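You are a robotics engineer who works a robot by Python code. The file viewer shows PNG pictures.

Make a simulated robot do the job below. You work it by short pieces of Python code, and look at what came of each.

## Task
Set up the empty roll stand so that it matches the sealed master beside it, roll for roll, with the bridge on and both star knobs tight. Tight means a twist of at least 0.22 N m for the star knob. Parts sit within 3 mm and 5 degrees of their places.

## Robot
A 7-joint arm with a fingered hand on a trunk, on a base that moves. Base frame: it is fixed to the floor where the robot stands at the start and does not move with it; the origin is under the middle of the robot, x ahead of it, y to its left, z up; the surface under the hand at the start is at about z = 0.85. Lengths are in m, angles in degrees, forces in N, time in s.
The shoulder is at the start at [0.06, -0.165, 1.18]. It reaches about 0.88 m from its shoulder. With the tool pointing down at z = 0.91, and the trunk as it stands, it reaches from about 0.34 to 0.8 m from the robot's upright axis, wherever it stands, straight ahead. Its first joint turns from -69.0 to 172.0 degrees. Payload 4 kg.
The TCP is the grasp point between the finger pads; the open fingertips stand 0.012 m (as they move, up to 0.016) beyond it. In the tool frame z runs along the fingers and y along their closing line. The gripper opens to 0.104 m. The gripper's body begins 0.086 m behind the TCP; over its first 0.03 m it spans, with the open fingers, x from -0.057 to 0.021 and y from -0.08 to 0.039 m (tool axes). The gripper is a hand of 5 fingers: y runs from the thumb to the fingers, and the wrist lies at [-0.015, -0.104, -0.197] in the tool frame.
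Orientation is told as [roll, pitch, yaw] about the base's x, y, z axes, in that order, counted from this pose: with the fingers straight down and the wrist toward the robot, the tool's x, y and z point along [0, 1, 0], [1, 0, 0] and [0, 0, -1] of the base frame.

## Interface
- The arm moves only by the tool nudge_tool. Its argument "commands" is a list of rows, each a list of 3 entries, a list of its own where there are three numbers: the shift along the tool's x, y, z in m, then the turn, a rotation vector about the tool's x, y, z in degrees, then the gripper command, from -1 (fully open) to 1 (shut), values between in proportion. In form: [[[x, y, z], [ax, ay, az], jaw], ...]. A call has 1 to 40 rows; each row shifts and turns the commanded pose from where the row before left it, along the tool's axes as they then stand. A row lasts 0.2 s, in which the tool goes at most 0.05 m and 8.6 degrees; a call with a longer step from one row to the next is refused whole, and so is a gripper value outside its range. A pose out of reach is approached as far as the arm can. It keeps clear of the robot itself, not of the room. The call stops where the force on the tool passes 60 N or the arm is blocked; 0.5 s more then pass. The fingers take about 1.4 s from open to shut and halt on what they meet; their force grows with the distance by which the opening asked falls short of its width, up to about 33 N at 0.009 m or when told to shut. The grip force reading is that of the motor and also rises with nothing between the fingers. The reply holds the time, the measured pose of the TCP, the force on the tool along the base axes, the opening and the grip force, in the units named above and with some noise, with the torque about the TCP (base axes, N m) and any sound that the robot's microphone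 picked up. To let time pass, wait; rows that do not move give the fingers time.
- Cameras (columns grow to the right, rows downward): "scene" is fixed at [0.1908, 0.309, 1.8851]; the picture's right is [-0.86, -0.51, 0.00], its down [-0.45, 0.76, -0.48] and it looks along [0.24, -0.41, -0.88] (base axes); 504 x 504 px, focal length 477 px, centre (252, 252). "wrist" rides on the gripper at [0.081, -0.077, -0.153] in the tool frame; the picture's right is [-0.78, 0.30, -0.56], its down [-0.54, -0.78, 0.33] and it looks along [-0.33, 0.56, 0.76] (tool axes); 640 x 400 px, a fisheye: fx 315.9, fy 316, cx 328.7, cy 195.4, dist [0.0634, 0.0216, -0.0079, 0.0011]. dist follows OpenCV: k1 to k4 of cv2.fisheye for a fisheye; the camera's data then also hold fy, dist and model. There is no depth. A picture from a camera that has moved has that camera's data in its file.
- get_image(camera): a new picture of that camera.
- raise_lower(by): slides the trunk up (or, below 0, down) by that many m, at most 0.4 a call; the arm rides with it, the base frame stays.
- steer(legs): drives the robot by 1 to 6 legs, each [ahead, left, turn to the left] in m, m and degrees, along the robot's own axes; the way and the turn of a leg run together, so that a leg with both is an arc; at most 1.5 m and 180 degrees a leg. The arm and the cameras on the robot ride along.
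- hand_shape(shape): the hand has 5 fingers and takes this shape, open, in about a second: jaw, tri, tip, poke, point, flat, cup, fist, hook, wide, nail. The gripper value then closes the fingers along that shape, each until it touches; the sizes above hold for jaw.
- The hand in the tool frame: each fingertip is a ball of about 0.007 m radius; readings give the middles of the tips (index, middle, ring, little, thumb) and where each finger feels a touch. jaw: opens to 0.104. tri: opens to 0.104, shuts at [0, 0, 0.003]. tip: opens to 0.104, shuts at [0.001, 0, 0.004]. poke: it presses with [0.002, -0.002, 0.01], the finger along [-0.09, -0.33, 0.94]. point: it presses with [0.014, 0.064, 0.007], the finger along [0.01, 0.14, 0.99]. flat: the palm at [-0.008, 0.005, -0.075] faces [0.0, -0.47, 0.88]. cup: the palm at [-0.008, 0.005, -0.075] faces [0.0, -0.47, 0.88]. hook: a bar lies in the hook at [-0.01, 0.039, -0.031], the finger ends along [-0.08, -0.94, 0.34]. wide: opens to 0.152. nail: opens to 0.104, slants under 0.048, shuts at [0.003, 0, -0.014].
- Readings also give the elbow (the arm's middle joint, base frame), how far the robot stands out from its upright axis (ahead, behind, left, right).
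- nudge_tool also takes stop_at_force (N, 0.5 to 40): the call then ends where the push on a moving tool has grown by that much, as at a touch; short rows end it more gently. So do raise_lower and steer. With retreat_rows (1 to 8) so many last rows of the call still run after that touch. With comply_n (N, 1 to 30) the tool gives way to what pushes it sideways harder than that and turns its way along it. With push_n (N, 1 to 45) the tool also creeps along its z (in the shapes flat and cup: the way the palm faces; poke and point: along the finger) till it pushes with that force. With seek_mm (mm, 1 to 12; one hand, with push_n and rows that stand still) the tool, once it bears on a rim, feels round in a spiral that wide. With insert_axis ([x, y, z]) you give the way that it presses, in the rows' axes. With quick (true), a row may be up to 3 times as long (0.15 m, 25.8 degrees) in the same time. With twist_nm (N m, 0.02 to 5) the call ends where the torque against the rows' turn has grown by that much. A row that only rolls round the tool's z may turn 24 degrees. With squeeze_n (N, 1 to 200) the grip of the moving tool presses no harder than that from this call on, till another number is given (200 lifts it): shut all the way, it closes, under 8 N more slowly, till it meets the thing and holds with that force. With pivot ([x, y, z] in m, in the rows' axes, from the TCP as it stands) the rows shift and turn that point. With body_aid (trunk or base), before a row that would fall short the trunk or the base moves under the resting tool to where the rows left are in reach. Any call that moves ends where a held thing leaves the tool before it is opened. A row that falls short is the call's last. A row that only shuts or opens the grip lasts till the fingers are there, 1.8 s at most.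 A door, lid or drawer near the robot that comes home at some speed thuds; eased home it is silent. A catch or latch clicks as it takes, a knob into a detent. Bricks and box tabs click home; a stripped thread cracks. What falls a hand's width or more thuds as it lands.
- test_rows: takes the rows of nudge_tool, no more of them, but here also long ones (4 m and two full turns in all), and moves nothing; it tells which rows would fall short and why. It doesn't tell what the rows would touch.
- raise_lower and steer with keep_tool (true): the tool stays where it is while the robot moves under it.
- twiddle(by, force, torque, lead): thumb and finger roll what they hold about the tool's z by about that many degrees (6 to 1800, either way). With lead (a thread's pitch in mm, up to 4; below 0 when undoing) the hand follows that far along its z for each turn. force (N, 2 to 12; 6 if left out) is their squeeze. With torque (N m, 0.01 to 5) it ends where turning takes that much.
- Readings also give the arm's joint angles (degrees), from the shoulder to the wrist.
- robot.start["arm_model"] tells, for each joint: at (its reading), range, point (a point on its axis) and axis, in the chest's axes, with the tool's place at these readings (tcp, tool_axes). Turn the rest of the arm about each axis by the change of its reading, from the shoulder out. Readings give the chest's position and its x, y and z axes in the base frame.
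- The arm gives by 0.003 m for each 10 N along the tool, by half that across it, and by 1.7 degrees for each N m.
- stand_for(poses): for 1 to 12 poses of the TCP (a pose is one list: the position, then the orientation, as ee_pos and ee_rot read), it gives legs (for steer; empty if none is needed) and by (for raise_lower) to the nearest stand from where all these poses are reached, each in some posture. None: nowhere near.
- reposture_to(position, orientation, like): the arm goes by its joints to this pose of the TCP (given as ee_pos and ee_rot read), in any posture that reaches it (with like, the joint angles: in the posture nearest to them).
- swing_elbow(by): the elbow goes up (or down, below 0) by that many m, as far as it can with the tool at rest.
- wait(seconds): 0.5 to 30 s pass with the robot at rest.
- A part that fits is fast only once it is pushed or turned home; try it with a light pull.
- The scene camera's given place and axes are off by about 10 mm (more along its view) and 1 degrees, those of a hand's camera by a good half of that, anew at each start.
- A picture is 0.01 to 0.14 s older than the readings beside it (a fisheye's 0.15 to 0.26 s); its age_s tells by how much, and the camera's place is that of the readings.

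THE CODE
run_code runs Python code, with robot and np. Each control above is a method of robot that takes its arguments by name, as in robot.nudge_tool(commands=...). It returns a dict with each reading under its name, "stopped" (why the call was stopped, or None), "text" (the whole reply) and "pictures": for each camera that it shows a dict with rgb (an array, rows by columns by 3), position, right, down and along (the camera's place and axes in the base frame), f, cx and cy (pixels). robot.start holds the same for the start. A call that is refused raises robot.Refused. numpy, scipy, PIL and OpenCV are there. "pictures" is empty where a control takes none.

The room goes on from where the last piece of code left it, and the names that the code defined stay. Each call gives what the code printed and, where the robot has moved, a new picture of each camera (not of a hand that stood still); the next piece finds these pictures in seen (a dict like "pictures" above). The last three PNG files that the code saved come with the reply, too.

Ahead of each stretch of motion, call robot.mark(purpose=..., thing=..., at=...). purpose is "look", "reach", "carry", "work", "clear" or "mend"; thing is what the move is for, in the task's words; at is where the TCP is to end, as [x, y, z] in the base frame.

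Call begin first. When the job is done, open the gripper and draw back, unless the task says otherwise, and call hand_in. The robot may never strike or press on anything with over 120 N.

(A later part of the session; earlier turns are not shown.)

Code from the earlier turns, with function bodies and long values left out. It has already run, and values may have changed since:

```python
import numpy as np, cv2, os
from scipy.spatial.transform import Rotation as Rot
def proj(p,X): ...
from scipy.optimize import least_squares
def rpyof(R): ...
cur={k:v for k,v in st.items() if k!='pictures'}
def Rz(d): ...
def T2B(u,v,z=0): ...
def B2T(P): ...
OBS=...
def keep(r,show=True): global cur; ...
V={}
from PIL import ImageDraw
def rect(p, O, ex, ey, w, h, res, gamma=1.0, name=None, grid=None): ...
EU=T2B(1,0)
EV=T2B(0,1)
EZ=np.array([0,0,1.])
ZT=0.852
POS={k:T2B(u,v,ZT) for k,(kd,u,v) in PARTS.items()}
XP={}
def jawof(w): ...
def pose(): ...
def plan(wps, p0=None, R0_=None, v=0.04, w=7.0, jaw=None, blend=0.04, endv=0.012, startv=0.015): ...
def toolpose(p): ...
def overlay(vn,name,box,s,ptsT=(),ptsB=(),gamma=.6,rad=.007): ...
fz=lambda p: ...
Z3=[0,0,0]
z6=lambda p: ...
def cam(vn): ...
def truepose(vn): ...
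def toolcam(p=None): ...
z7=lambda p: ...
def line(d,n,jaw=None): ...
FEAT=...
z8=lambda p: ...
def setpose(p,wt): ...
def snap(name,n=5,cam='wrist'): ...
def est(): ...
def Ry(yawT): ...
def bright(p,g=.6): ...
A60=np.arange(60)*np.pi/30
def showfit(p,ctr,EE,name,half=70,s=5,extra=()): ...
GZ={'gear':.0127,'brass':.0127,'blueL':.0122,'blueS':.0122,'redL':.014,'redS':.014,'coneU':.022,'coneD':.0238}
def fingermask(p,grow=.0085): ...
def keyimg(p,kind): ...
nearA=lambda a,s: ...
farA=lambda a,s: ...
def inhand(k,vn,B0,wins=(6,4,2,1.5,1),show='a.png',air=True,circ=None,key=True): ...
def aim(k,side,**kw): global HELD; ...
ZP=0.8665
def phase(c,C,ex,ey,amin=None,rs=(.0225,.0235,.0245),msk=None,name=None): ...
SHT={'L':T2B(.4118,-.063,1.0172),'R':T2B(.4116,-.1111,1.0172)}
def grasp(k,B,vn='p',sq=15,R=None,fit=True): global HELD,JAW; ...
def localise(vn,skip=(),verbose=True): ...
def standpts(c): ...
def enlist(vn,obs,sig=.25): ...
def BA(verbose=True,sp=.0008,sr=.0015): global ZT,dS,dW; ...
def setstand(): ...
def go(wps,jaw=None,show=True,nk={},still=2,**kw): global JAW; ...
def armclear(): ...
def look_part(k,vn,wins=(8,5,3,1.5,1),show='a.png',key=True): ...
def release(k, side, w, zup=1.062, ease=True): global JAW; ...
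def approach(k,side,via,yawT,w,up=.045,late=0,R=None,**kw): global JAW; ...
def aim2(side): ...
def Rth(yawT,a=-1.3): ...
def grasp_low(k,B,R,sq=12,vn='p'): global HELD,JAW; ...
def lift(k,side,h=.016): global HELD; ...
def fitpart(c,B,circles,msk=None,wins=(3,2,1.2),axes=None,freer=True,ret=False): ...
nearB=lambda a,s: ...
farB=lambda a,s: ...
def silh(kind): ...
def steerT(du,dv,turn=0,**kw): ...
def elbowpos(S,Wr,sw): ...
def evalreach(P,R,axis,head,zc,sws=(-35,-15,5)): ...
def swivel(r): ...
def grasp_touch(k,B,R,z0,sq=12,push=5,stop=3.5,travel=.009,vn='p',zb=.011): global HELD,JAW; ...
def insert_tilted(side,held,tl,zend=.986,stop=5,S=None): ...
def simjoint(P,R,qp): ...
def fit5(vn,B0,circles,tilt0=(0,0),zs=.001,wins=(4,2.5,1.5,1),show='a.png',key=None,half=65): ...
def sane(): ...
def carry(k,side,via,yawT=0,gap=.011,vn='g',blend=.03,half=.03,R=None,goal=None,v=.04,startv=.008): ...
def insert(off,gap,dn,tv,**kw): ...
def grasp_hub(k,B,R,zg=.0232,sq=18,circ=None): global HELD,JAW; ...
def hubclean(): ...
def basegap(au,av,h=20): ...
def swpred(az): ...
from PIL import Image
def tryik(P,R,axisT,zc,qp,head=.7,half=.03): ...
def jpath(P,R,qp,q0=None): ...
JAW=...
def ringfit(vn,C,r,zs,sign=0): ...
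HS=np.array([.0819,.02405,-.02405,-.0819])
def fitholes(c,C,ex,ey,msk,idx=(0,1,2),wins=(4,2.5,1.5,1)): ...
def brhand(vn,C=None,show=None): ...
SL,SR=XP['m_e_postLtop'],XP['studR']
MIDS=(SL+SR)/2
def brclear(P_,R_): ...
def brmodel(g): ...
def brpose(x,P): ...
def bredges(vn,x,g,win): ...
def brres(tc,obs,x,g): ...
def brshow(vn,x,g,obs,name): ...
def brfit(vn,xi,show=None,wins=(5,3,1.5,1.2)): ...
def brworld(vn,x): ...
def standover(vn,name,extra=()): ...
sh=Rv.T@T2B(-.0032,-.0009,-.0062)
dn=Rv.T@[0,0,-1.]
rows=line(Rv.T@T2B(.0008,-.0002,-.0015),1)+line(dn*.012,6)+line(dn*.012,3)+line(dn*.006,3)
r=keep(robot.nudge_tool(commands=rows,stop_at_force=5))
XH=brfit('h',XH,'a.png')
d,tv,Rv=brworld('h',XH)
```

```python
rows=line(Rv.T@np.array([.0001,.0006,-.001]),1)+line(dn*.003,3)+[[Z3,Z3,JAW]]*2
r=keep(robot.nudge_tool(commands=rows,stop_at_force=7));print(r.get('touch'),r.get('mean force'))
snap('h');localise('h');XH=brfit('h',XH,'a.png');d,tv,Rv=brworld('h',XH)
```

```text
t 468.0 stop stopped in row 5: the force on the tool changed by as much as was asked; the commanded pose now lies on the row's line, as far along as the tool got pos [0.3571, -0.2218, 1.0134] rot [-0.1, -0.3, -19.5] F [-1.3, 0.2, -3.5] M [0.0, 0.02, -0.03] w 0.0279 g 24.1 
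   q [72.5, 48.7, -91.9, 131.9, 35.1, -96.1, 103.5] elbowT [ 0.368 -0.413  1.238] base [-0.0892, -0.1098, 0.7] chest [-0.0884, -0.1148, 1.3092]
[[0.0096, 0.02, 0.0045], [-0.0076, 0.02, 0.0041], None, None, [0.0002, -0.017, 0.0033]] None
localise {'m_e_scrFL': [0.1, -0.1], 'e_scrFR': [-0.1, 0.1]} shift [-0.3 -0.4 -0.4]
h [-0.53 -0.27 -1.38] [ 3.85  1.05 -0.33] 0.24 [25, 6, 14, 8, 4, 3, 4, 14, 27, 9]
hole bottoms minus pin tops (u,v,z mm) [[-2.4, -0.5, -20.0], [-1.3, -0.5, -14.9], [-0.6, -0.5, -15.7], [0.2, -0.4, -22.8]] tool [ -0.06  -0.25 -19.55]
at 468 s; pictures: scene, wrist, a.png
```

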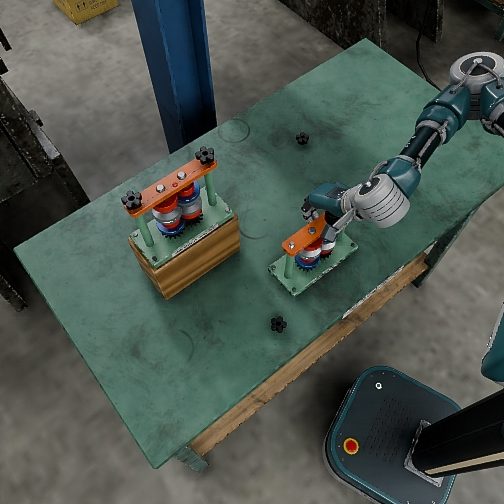

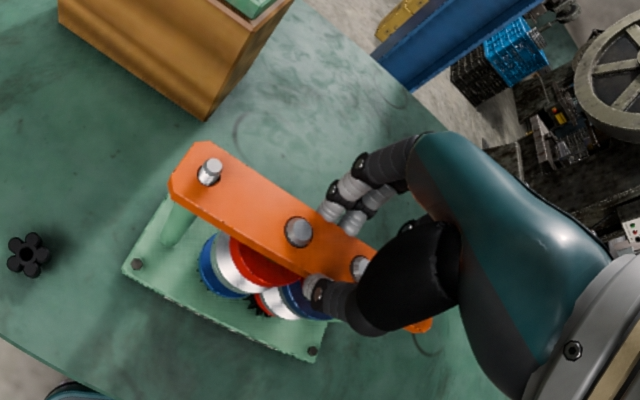

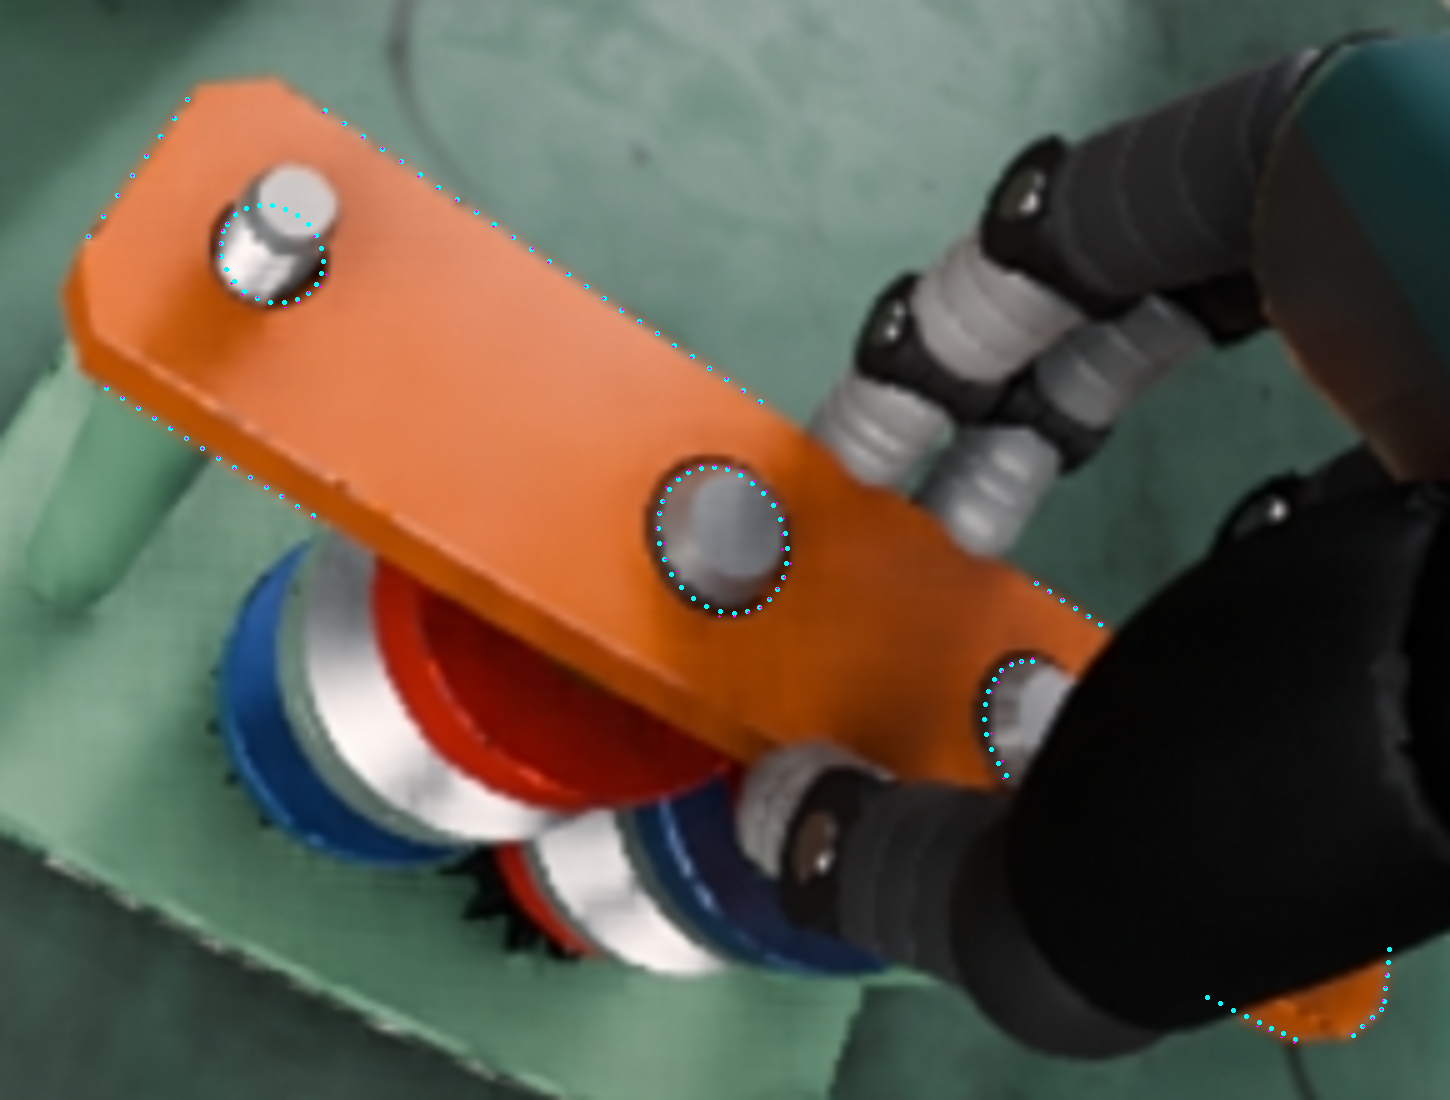

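```python
t,R_=pose();JAW=jawof(.056)
robot.mark(purpose='clear',thing='bridge on the stand',at=[float(t[0]),float(t[1]),1.06])
r=keep(robot.nudge_tool(commands=[[Z3,Z3,JAW]]),False);print(r['gripper_width'],r['wrist_force'],r.get('touch'))
snap('brel');localise('brel');xb=brfit('brel',XH);brworld('brel',xb)
r=go([(t*[1,1,0]+[0,0,1.06],R_)],v=.03);snap('Bdone');localise('Bdone')
Image.fromarray(V['Bdone']['rgb'][130:370,120:460]).resize((1360,960),Image.BICUBIC).save('a.png')
ks=[np.asarray(rect(cam(vn),POS['knob1']+[0,0,.022],-EV,EU,.07,.07,.00016,gamma=.45,grid=.01)) for vn in('Bdone','brel','Ldone')]
ks2=[np.asarray(rect(cam(vn),POS[k]+[0,0,.022],-EV,EU,.07,.07,.00016,gamma=.45,grid=.01)) for vn,k in(('pk1','knob1'),('pass1','knob2'),('gk2','knob2'))]
Image.fromarray(np.vstack([np.hstack(ks),np.hstack(ks2)])).save('b.png')
```

```text
0.0567 [-0.8, 0.6, 0.5] None
localise {'m_e_scrFL': [0.0, 0.0], 'e_scrFR': [-0.0, 0.0]} shift [-0.8 -0.6 -0.7]
brel [-1.32 -0.02 -2.28] [ 5.14  1.21 -0.61] 0.31 [25, 6, 14, 8, 1, 1, 4, 16, 26, 12]
hole bottoms minus pin tops (u,v,z mm) [[-2.9, -0.3, -19.3], [-1.5, -0.4, -14.4], [-0.5, -0.4, -15.3], [0.5, -0.2, -22.6]] tool [ -0.09  -0.35 -19.52]
t 471.0 stop None pos [0.3563, -0.2214, 1.0587] rot [-0.1, -0.4, -19.5] F [-0.4, 0.2, -1.3] M [0.01, 0.01, 0.03] w 0.0567 g 0.0 
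   q [76.4, 49.0, -87.0, 134.2, 42.0, -100.2, 101.6] elbowT [ 0.365 -0.414  1.255] base [-0.0891, -0.1098, 0.7] chest [-0.0883, -0.1148, 1.3093]
localise {'m_e_scrFL': [-0.0, 0.0], 'e_scrFR': [-0.1, -0.0], 'shL': [0.1, 0.0]} shift [-0.8  0.1 -0.4]
at 471 s; pictures: scene, wrist, a.png, b.png
```

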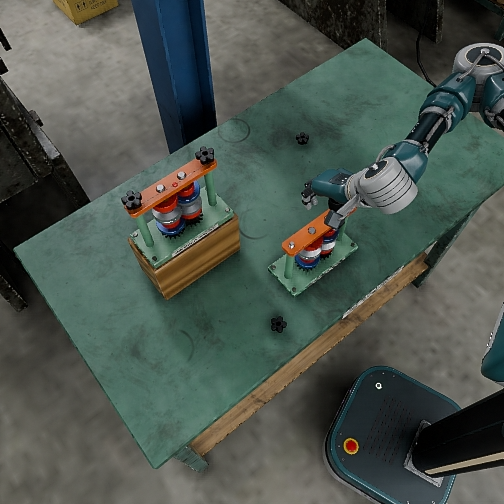

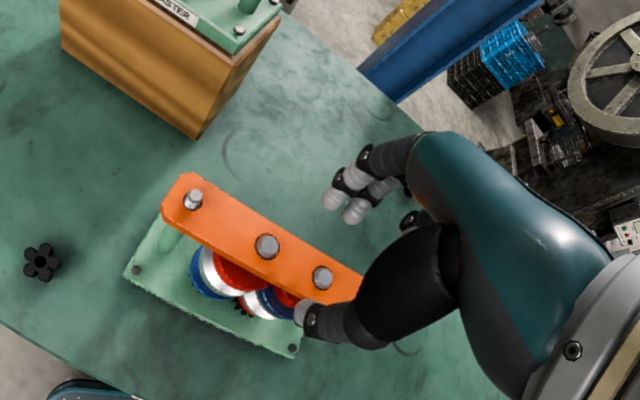

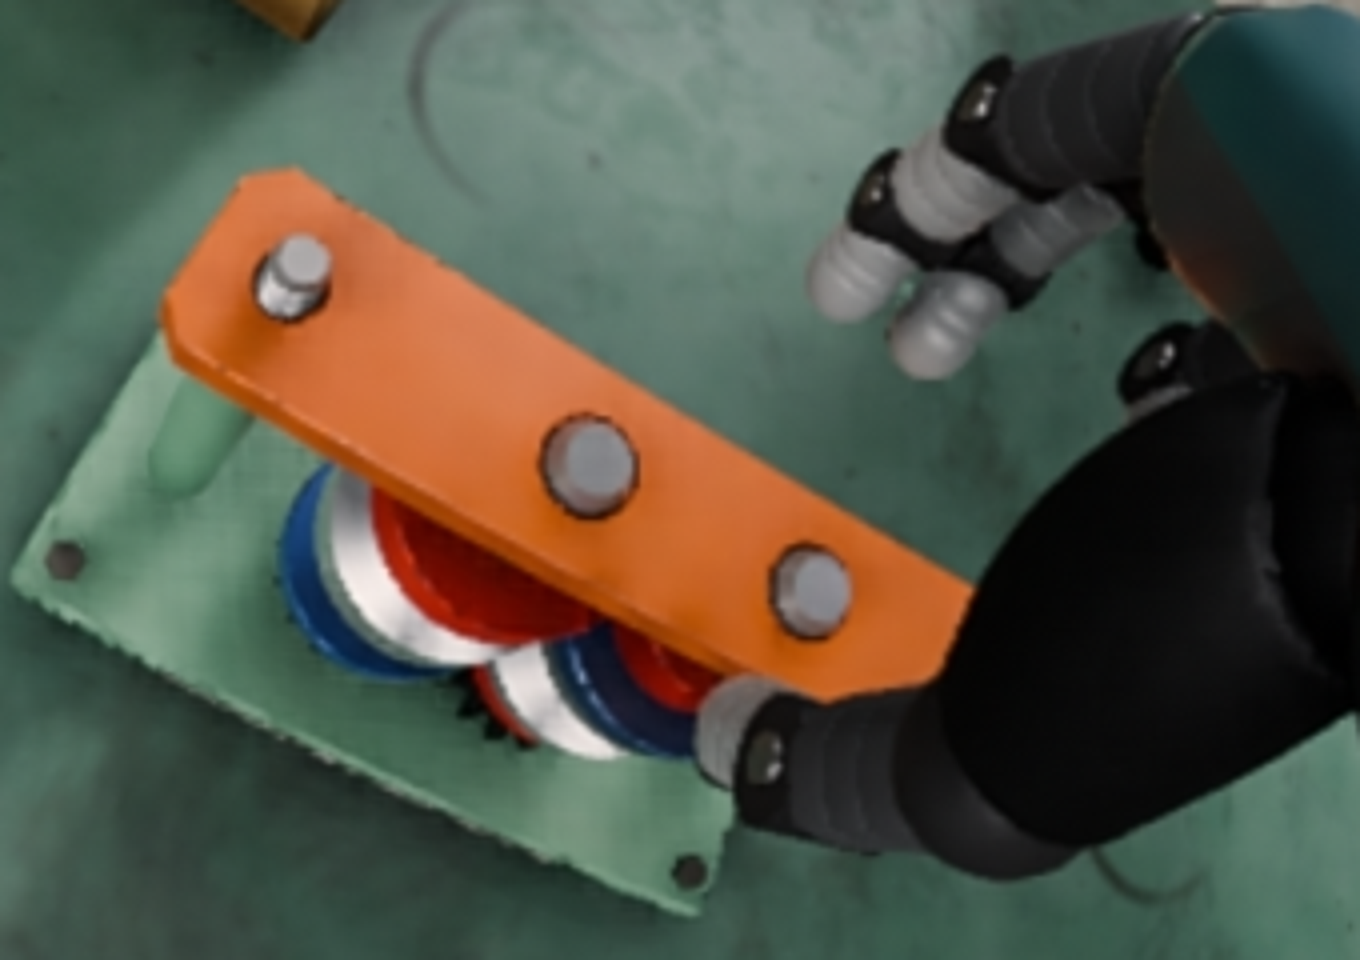

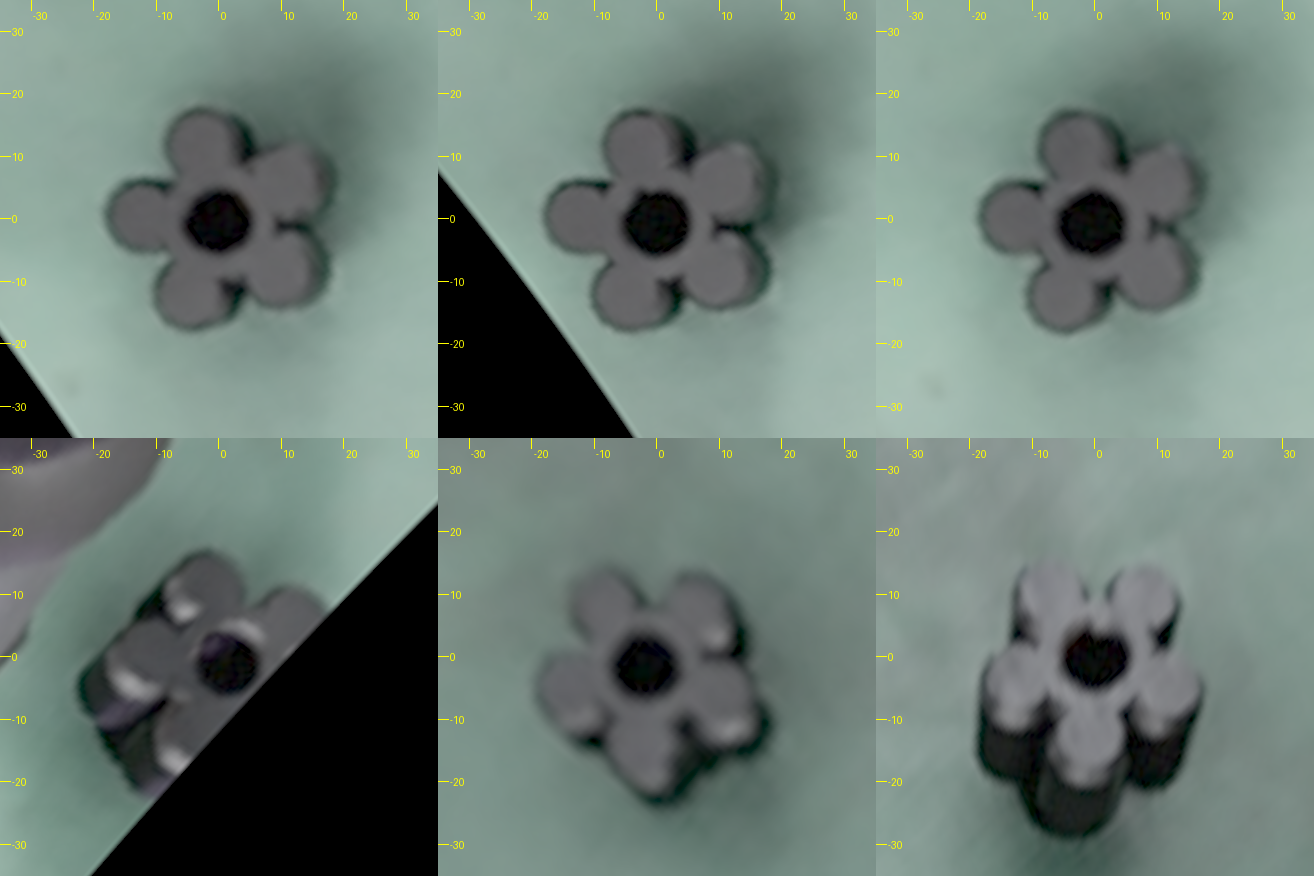

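```python
ims=[]
for vn in ['w0','w1','w2','w3','w4','w5','w6','w7','w8','w9','w10','w20']:
    I=Image.fromarray(V[vn]['rgb']).resize((480,300));ImageDraw.Draw(I).text((5,5),vn,fill=(255,255,0));ims.append(np.asarray(I))
Image.fromarray(np.vstack([np.hstack(ims[i:i+3]) for i in range(0,12,3)])).save('a.png')
```

```text
at 471 s; pictures: a.png
```

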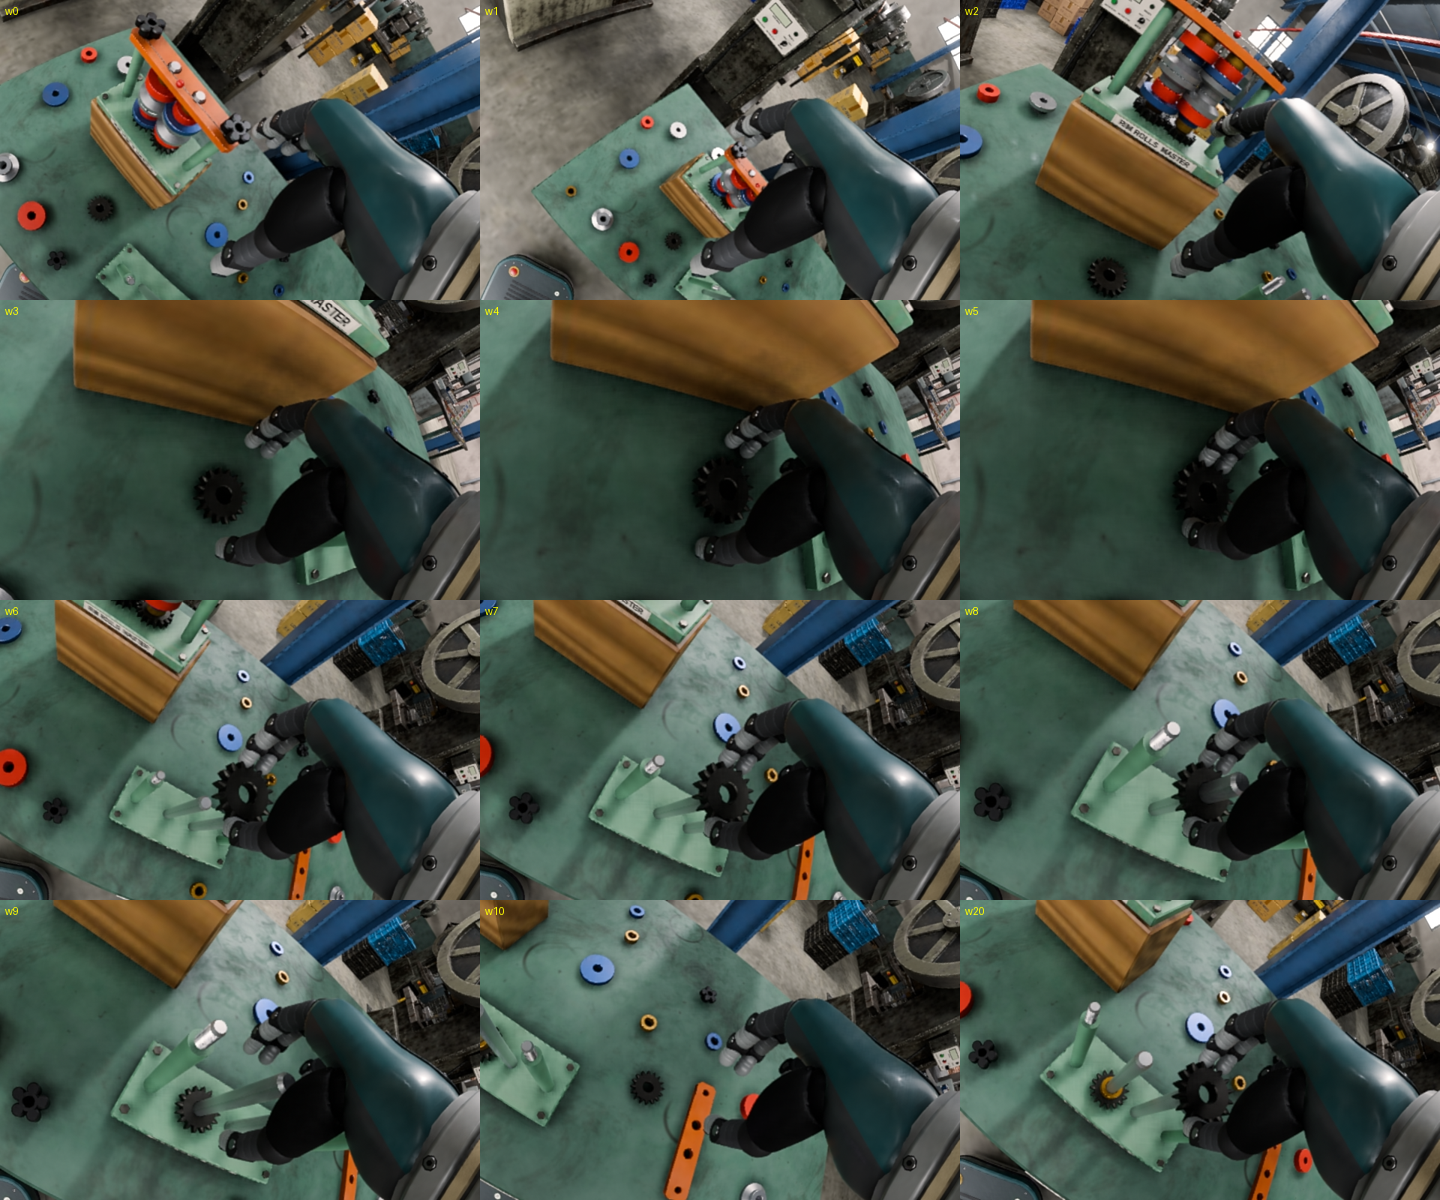

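```python
MM=(XP['m_shL']+XP['m_shR'])/2;print(B2T(MM),B2T(MIDS))
def outline(C,zt):
    hw,hl,ch=.0186,.098,.0065;P=np.array([[hl-ch,hw],[hl,hw-ch],[hl,-hw+ch],[hl-ch,-hw],[-hl+ch,-hw],[-hl,-hw+ch],[-hl,hw-ch],[-hl+ch,hw],[hl-ch,hw]]);O=[]
    for a,b in zip(P[:-1],P[1:]):
        n=max(2,int(np.linalg.norm(a-b)/.004));O+=[a+(b-a)*t for t in np.linspace(0,1,n,endpoint=False)]
    for s,r_ in zip(HS,[.0058,.0088,.0088,.0058]): O+=[[s+r_*np.cos(a),r_*np.sin(a)] for a in A60[::4]]
    O=np.array(O);return C*[1,1,0]+[0,0,zt]+O[:,:1]*EV+O[:,1:]*EU
def ov(vn,box,s,sets):
    c=cam(vn);x0,y0,x1,y1=box;I=Image.fromarray(V[vn]['rgb'][y0:y1,x0:x1]).resize(((x1-x0)*s,(y1-y0)*s),Image.BICUBIC);d=ImageDraw.Draw(I)
    for P,col in sets:
        for u in proj(c,P): a,b=(u[0]-x0+.5)*s,(u[1]-y0+.5)*s;d.ellipse([a-1.5,b-1.5,a+1.5,b+1.5],fill=col)
    return I
dz=.1517
ov('w0',(150,0,350,215),6,[(outline(MM,1.015+dz),(0,0,255))]).save('a.png')
ov('Bdone',(145,160,385,320),6,[(outline(MIDS,1.015),(0,0,255))]).save('b.png')
rect(cam('w2'),MM*[1,1,0]+[0,0,1.11],-EV,EZ,.24,.2,.0002,gamma=.8,grid=.01,name='c.png')
```

```text
[0.5996 0.1441 1.1693] [ 0.4113 -0.0865  1.025 ]
at 471 s; pictures: a.png, b.png, c.png
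```

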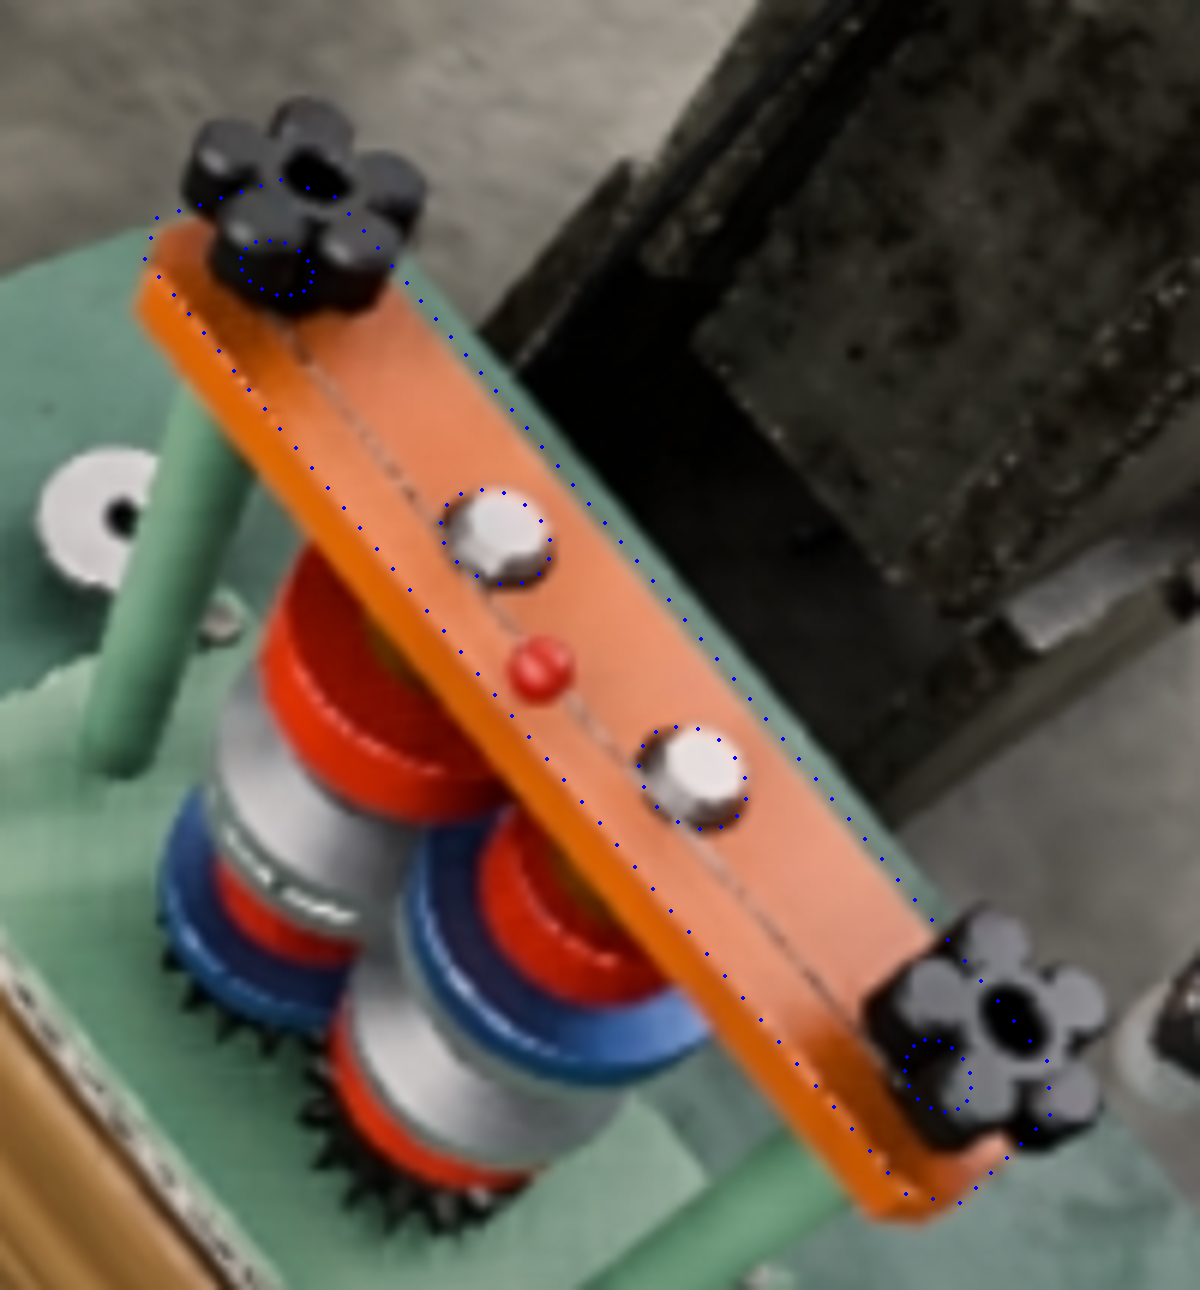

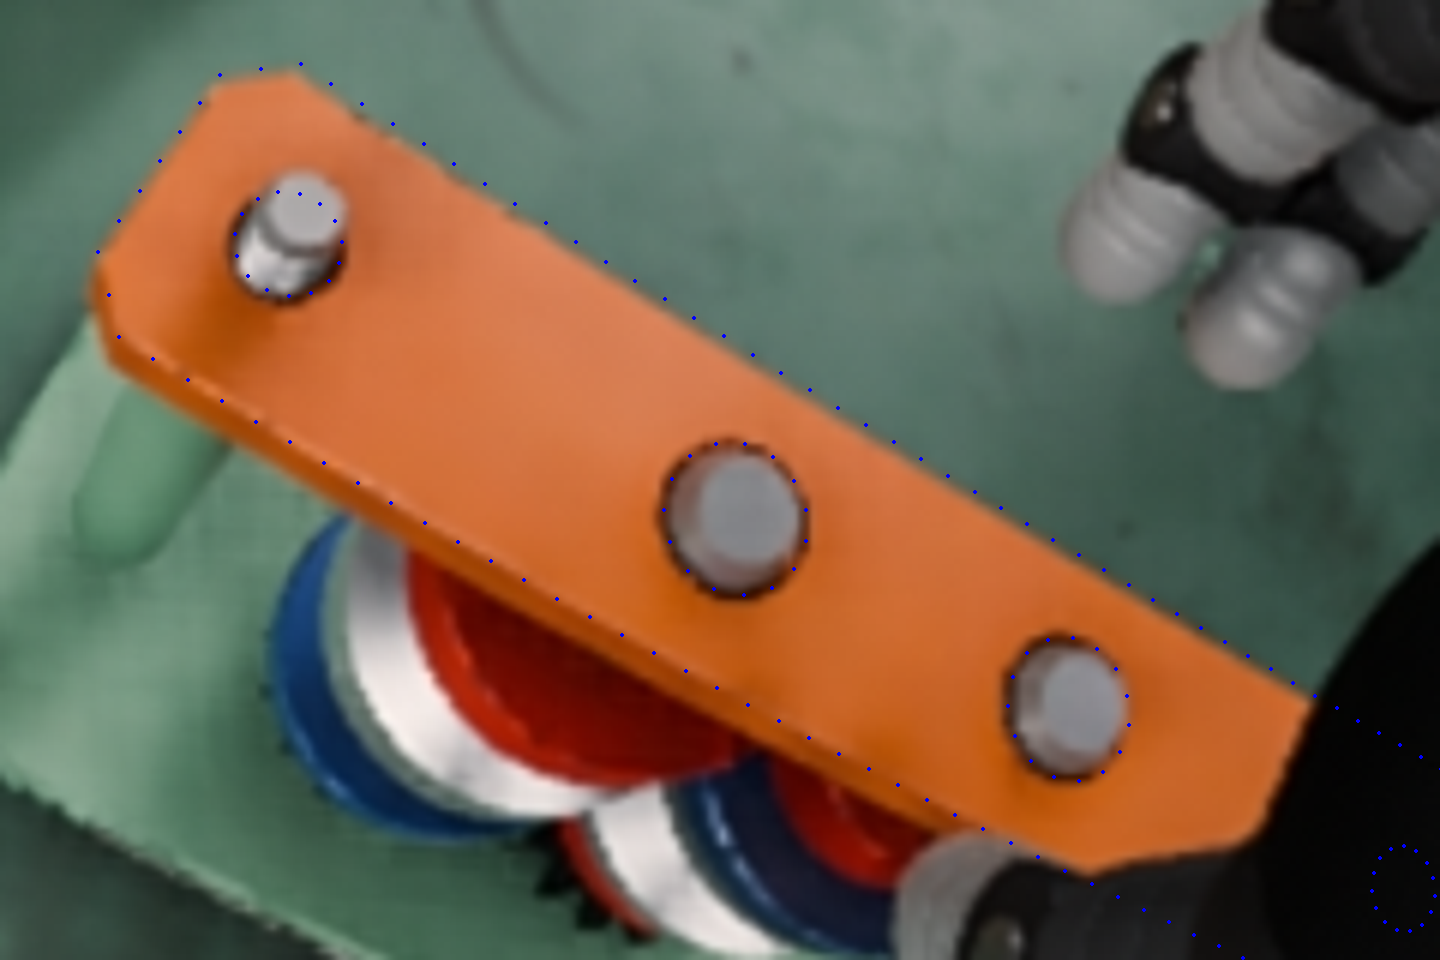

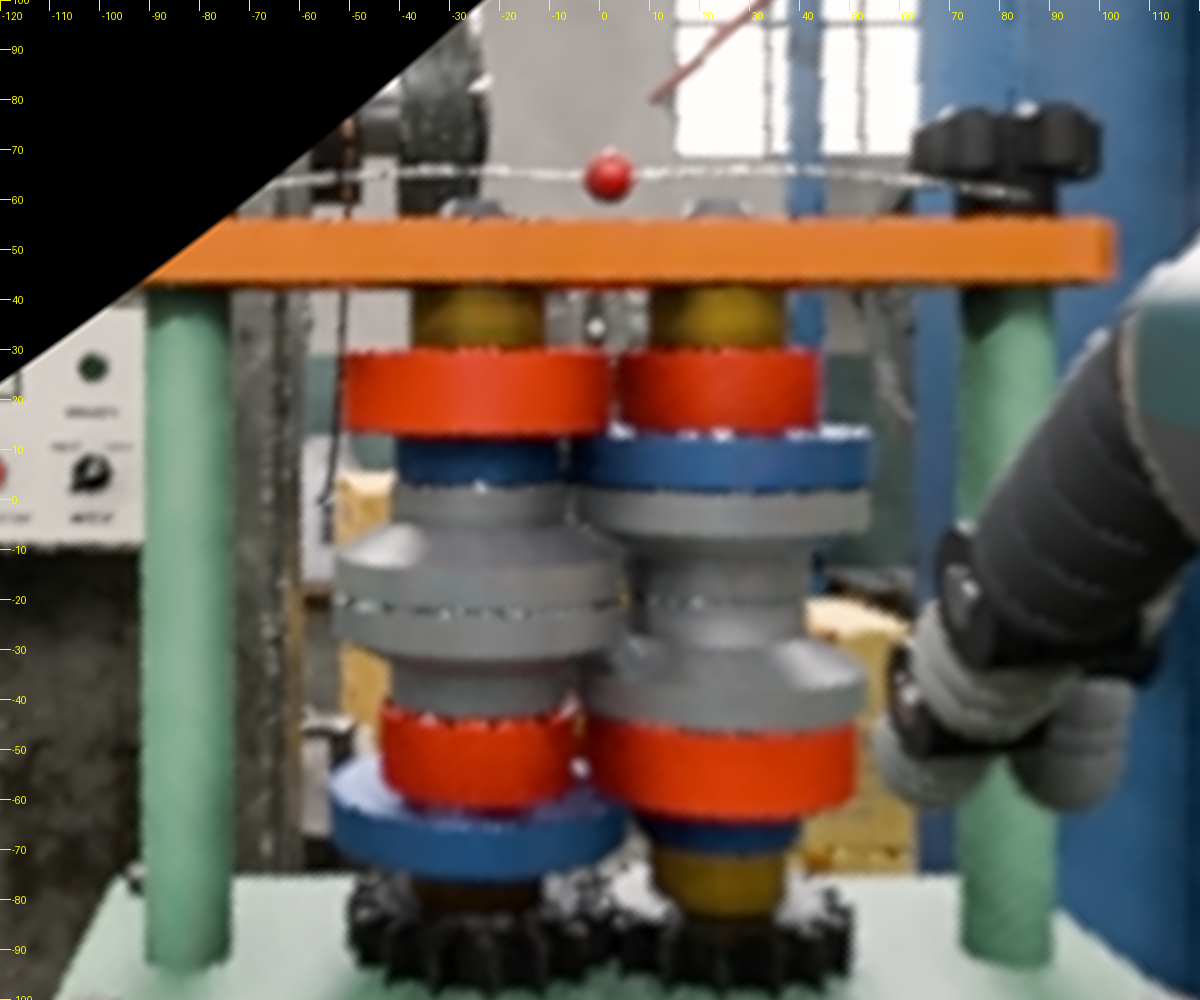

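```python
OBS['stand']=((0.393,-0.186,0.85),(0.43,0.013,1.027))
GZ['knob']=.0195;print(B2T(POS['knob1']))
via=[(T2B(.385,.04,1.055),Ry(30)),(T2B(.338,.088,.975),Ry(52))]
wps=via+[(POS['knob1']+[0,0,.0195+.04],Ry(52))]
rows,poses=plan(wps,blend=.03);ax=cur['robot x, y, heading'];zc=cur['chest position'][2]
for P_,R_ in poses[1::2]+[(POS['knob1']+[0,0,.0195],Ry(52))]: print(B2T(P_).round(3),evalreach(P_,R_,ax[:2],ax[2],zc,sws=(-40,-20,0)))
tx=robot.test_rows(commands=rows+line([0,0,.04],2))['text'].split('\n')[0];print(tx)
if tx.startswith('every'):
    robot.mark(purpose='reach',thing='star knob for the left stud',at=[float(a) for a in POS['knob1']+[0,0,.0195]])
    r=keep(robot.hand_shape(shape='tip'));JAW=-1.
    r=go(wps,jaw=jawof(.054),blend=.03);print(armclear(),r['fingertips']);snap('p')
    rect(cam('p'),POS['knob1']+[0,0,.022],-EV,EU,.08,.08,.0001,gamma=.5,grid=.01,name='a.png')
```

```text
[0.3332 0.091  0.8496]
[ 0.404 -0.056  1.058] (np.float64(0.304), [('stand', 0.022, 'hand'), ('stand', 0.022, 'hand'), ('stand', 0.022, 'hand')])
[ 0.393 -0.002  1.056] (np.float64(0.323), [('stand', 0.018, 'hand'), ('stand', 0.018, 'hand'), ('stand', 0.018, 'hand')])
[0.378 0.046 1.043] (np.float64(0.344), [('stand', 0.025, 'hand'), ('stand', 0.025, 'hand'), ('stand', 0.025, 'hand')])
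[0.351 0.074 0.998] (np.float64(0.359), [('stand', 0.051, 'hand'), ('stand', 0.051, 'hand'), ('stand', 0.051, 'hand')])
[0.336 0.089 0.942] (np.float64(0.383), [('stand', 0.044, 'hand'), ('stand', 0.044, 'hand'), ('stand', 0.044, 'hand')])
[0.333 0.091 0.909] (np.float64(0.398), [('stand', 0.04, 'hand'), ('stand', 0.04, 'hand'), ('stand', 0.04, 'hand')])
[0.333 0.091 0.869] (np.float64(0.42), [('stand', 0.04, 'hand'), ('stand', 0.04, 'hand'), ('stand', 0.04, 'hand')])
every row is in reach
t 471.9 stop None pos [0.3563, -0.2213, 1.0585] rot [-0.1, -0.4, -19.5] F [-0.2, 0.0, -0.2] M [0.02, -0.01, 0.03] w 0.0917 g 0.0 
   q [76.4, 49.0, -87.0, 134.2, 42.0, -100.2, 101.6] elbowT [ 0.365 -0.414  1.255] base [-0.0891, -0.1098, 0.7] chest [-0.0883, -0.1148, 1.3093]
t 474.9 stop None pos [0.3445, -0.0278, 0.9115] rot [0.0, 0.2, 31.8] F [0.7, 0.6, 1.1] M [0.01, -0.01, 0.03] w 0.0523 g 0.0 
   q [65.7, 27.1, -101.0, 113.3, 25.4, -64.0, 71.7] elbowT [ 0.381 -0.293  1.178] base [-0.0891, -0.1098, 0.7] chest [-0.0886, -0.1122, 1.3077]
('stand', (0.041, 'hand')) [[-0.0001, 0.0332, 0.0041], [-0.0091, -0.0045, -0.0469], [-0.0252, -0.007, -0.0552], [-0.0363, -0.0083, -0.0625], [0.0, -0.0347, 0.0029]]
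at 475 s; pictures: scene, wrist, a.png
```

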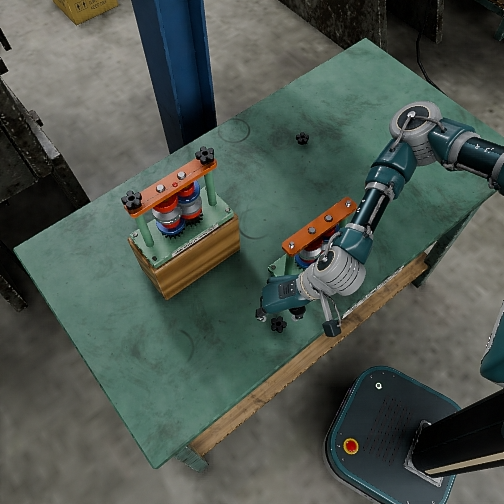

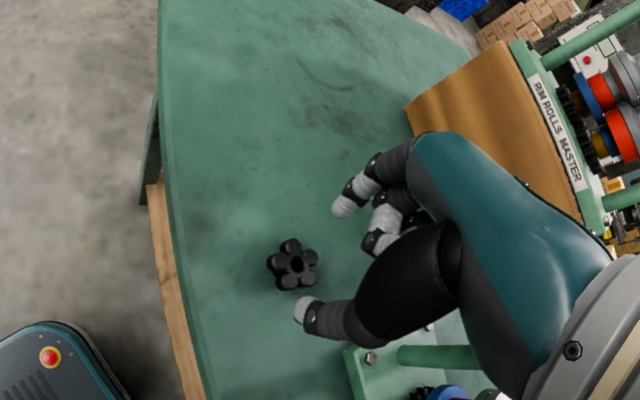

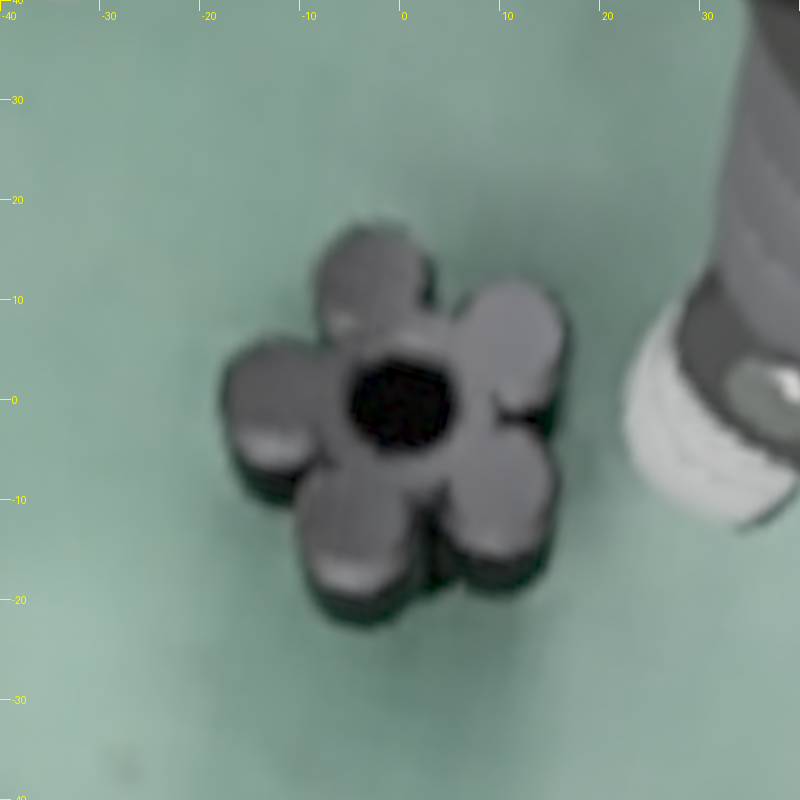

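```python
def kmodel(c,C,Rk):
    # C: top centre; Rk: columns = lobe-0 direction, side, up
    tcam=Rk.T@(c['position']-C);L=[];a=np.radians(np.arange(0,360,15.));f=lambda a,o,r,z:np.stack([o[0]+r*np.cos(a),o[1]+r*np.sin(a),z+0*a],1)
    L.append((f(a,(0,0),.0053,0),f(a+.01,(0,0),.0053,0),'h'))
    O=[.012*np.array([np.cos(k*2*np.pi/5),np.sin(k*2*np.pi/5)]) for k in range(5)];s=tcam[:2]/tcam[2];sn=s/np.linalg.norm(s)
    for o in O:
        for z,sel in((-.0005,np.cos(a)*sn[0]+np.sin(a)*sn[1]<-.05),(-.0115,np.cos(a)*sn[0]+np.sin(a)*sn[1]>.05)):
            P=f(a,o,.006,z);ok=sel.copy()
            for zz in np.linspace(0,-.022,12):
                Q=P[:,:2]+s*(zz-z)
                ok&=np.linalg.norm(Q,axis=1)>.0115
                if zz>=-.012:
                    for o2 in O:
                        if o2 is not o: ok&=np.linalg.norm(Q-o2,axis=1)>.0075
            if ok.any(): L.append((P[ok],f(a+.01,o,.006,z)[ok],'s'))
    return np.concatenate([l[0] for l in L]),np.concatenate([l[1] for l in L])
def kfit(c,C,Rk,msk,sig=(.004,.004,.0002,.001,.001,.3),wins=(4,2.5,1.5,1.2),show=None,tag=''):
    im=c['rgbf'].astype(np.float32)**.6*9;x=np.zeros(6);po=lambda x:(C+Rk@x[:3],Rk@Rot.from_rotvec(x[3:]).as_matrix())
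    for win in wins:
        C1,R1=po(x);P,P2=kmodel(c,C1,R1);u=proj(c,C1+P@R1.T);T=proj(c,C1+P2@R1.T)-u;N=np.stack([T[:,1],-T[:,0]],1);N/=np.linalg.norm(N,axis=1)[:,None]
        ctr=proj(c,C1+(P-np.cross(P2-P,[0,0,1.])*20)@R1.T);N*=np.sign(((u-ctr)*N).sum(1))[:,None]
        t=np.arange(-win-.5,win+.51,.1);Q=(u[:,None]+t[None,:,None]*N[:,None]).astype(np.float32);I=cv2.remap(im,Q[...,0],Q[...,1],cv2.INTER_CUBIC).mean(2)
        G=I[:,10:]-I[:,:-10];tt=t[5:-5];i=G.argmax(1);E=u+tt[i][:,None]*N;ok=(i>0)&(i<len(tt)-1)&(G.max(1)>4)&(msk[np.clip(E[:,1].astype(int),0,399),np.clip(E[:,0].astype(int),0,639)]==0)
        def f(z): C2,R2=po(z[:6]);return np.r_[(((proj(c,C2+P@R2.T)-E)*N).sum(1)[ok]+z[6])/.3,z[:6]/sig,z[6]/.3]
        s=least_squares(f,np.r_[x,0],loss='soft_l1',x_scale=[1e-3]*3+[.02]*3+[.3]);x=s.x[:6]
    C1,R1=po(x);print(tag,'shift',(x[:3]*1e3).round(2),'rot',np.degrees(x[3:]).round(1),int(ok.sum()),round(np.median(np.abs(f(s.x)[:-7]))*.3,2))
    if show:
        q=proj(c,C1)[0];x0,y0=int(q[0]-55),int(q[1]-50);I=Image.fromarray((255*(c['rgb'][y0:y0+110,x0:x0+110]/255.)**.55).astype(np.uint8)).resize((770,770),Image.BICUBIC);d=ImageDraw.Draw(I)
        for pts,col in((proj(c,C1+P@R1.T),(0,255,255)),(E[ok],(255,0,255))):
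            for w_ in pts: a,b=(w_[0]-x0+.5)*7,(w_[1]-y0+.5)*7;d.ellipse([a-1.5,b-1.5,a+1.5,b+1.5],fill=col)
        I.save(show)
    return C1,R1
def kphase(Rk): return (np.degrees(np.arctan2(Rk[1,0],Rk[0,0]))+20)%72
Ck,Rk=kfit(cam('p'),POS['knob1']+[0,0,.022],Rz(15-20),fingermask(V['p'],.007),show='c.png');print(B2T(Ck),kphase(Rk))
ky=kphase(Rk)+36;R=Ry(ky);t,R_=toolpose(V['p']);G=Ck*[1,1,0]+[0,0,ZT+.0195]+R@[0,.0005,0]
rows,_=plan([(G,R)],p0=t,R0_=R_,v=.022,endv=.005);JAW=1.
r=keep(robot.nudge_tool(commands=rows+[[Z3,Z3,1.0]]*5,squeeze_n=10));print(r['fingertips'],r.get('touch'));snap('g');V['gk0']=V['g']
tg,Rg=toolpose(V['g']);KC=np.array([0,0,(tg[2]+G[2])/2-ZT-.022]);KR=Rg.T@Rk
KC,KR=kfit(toolcam(V['g']),KC,KR,fingermask(V['g'],.007),show='a.png');print(KC,KR.round(3))
```

```text
shift [-0.42 -0.13  0.17] rot [ 0.  -0.  -1.5] 64 0.28
[0.3328 0.0907 0.8717] 13.473499508728928
t 478.4 stop None pos [0.3437, -0.0315, 0.8681] rot [0.2, 0.0, 29.7] F [-0.2, 0.1, -0.5] M [0.0, 0.01, 0.02] w 0.0283 g 10.1 
   q [61.0, 26.1, -102.6, 108.7, 19.4, -61.7, 74.8] elbowT [ 0.367 -0.296  1.154] base [-0.0891, -0.1098, 0.7] chest [-0.0887, -0.1122, 1.3078]
[[-0.0001, 0.0197, 0.004], [-0.0085, -0.003, -0.0575], [-0.0251, -0.0064, -0.0639], [-0.0364, -0.0065, -0.0703], [-0.0002, -0.0228, 0.003]] [[0.0, 0.0158, 0.0042], None, None, None, [0.0001, -0.0174, 0.0022]]
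 shift [0.88 1.07 0.08] rot [ 0.  -0.  -0.1] 43 0.21
[ 0.0003  0.0013 -0.003 ] [[-0.592  0.806  0.004]
 [ 0.806  0.592 -0.   ]
 [-0.003  0.003 -1.   ]]
at 478 s; pictures: scene, wrist, c.png, a.png
```

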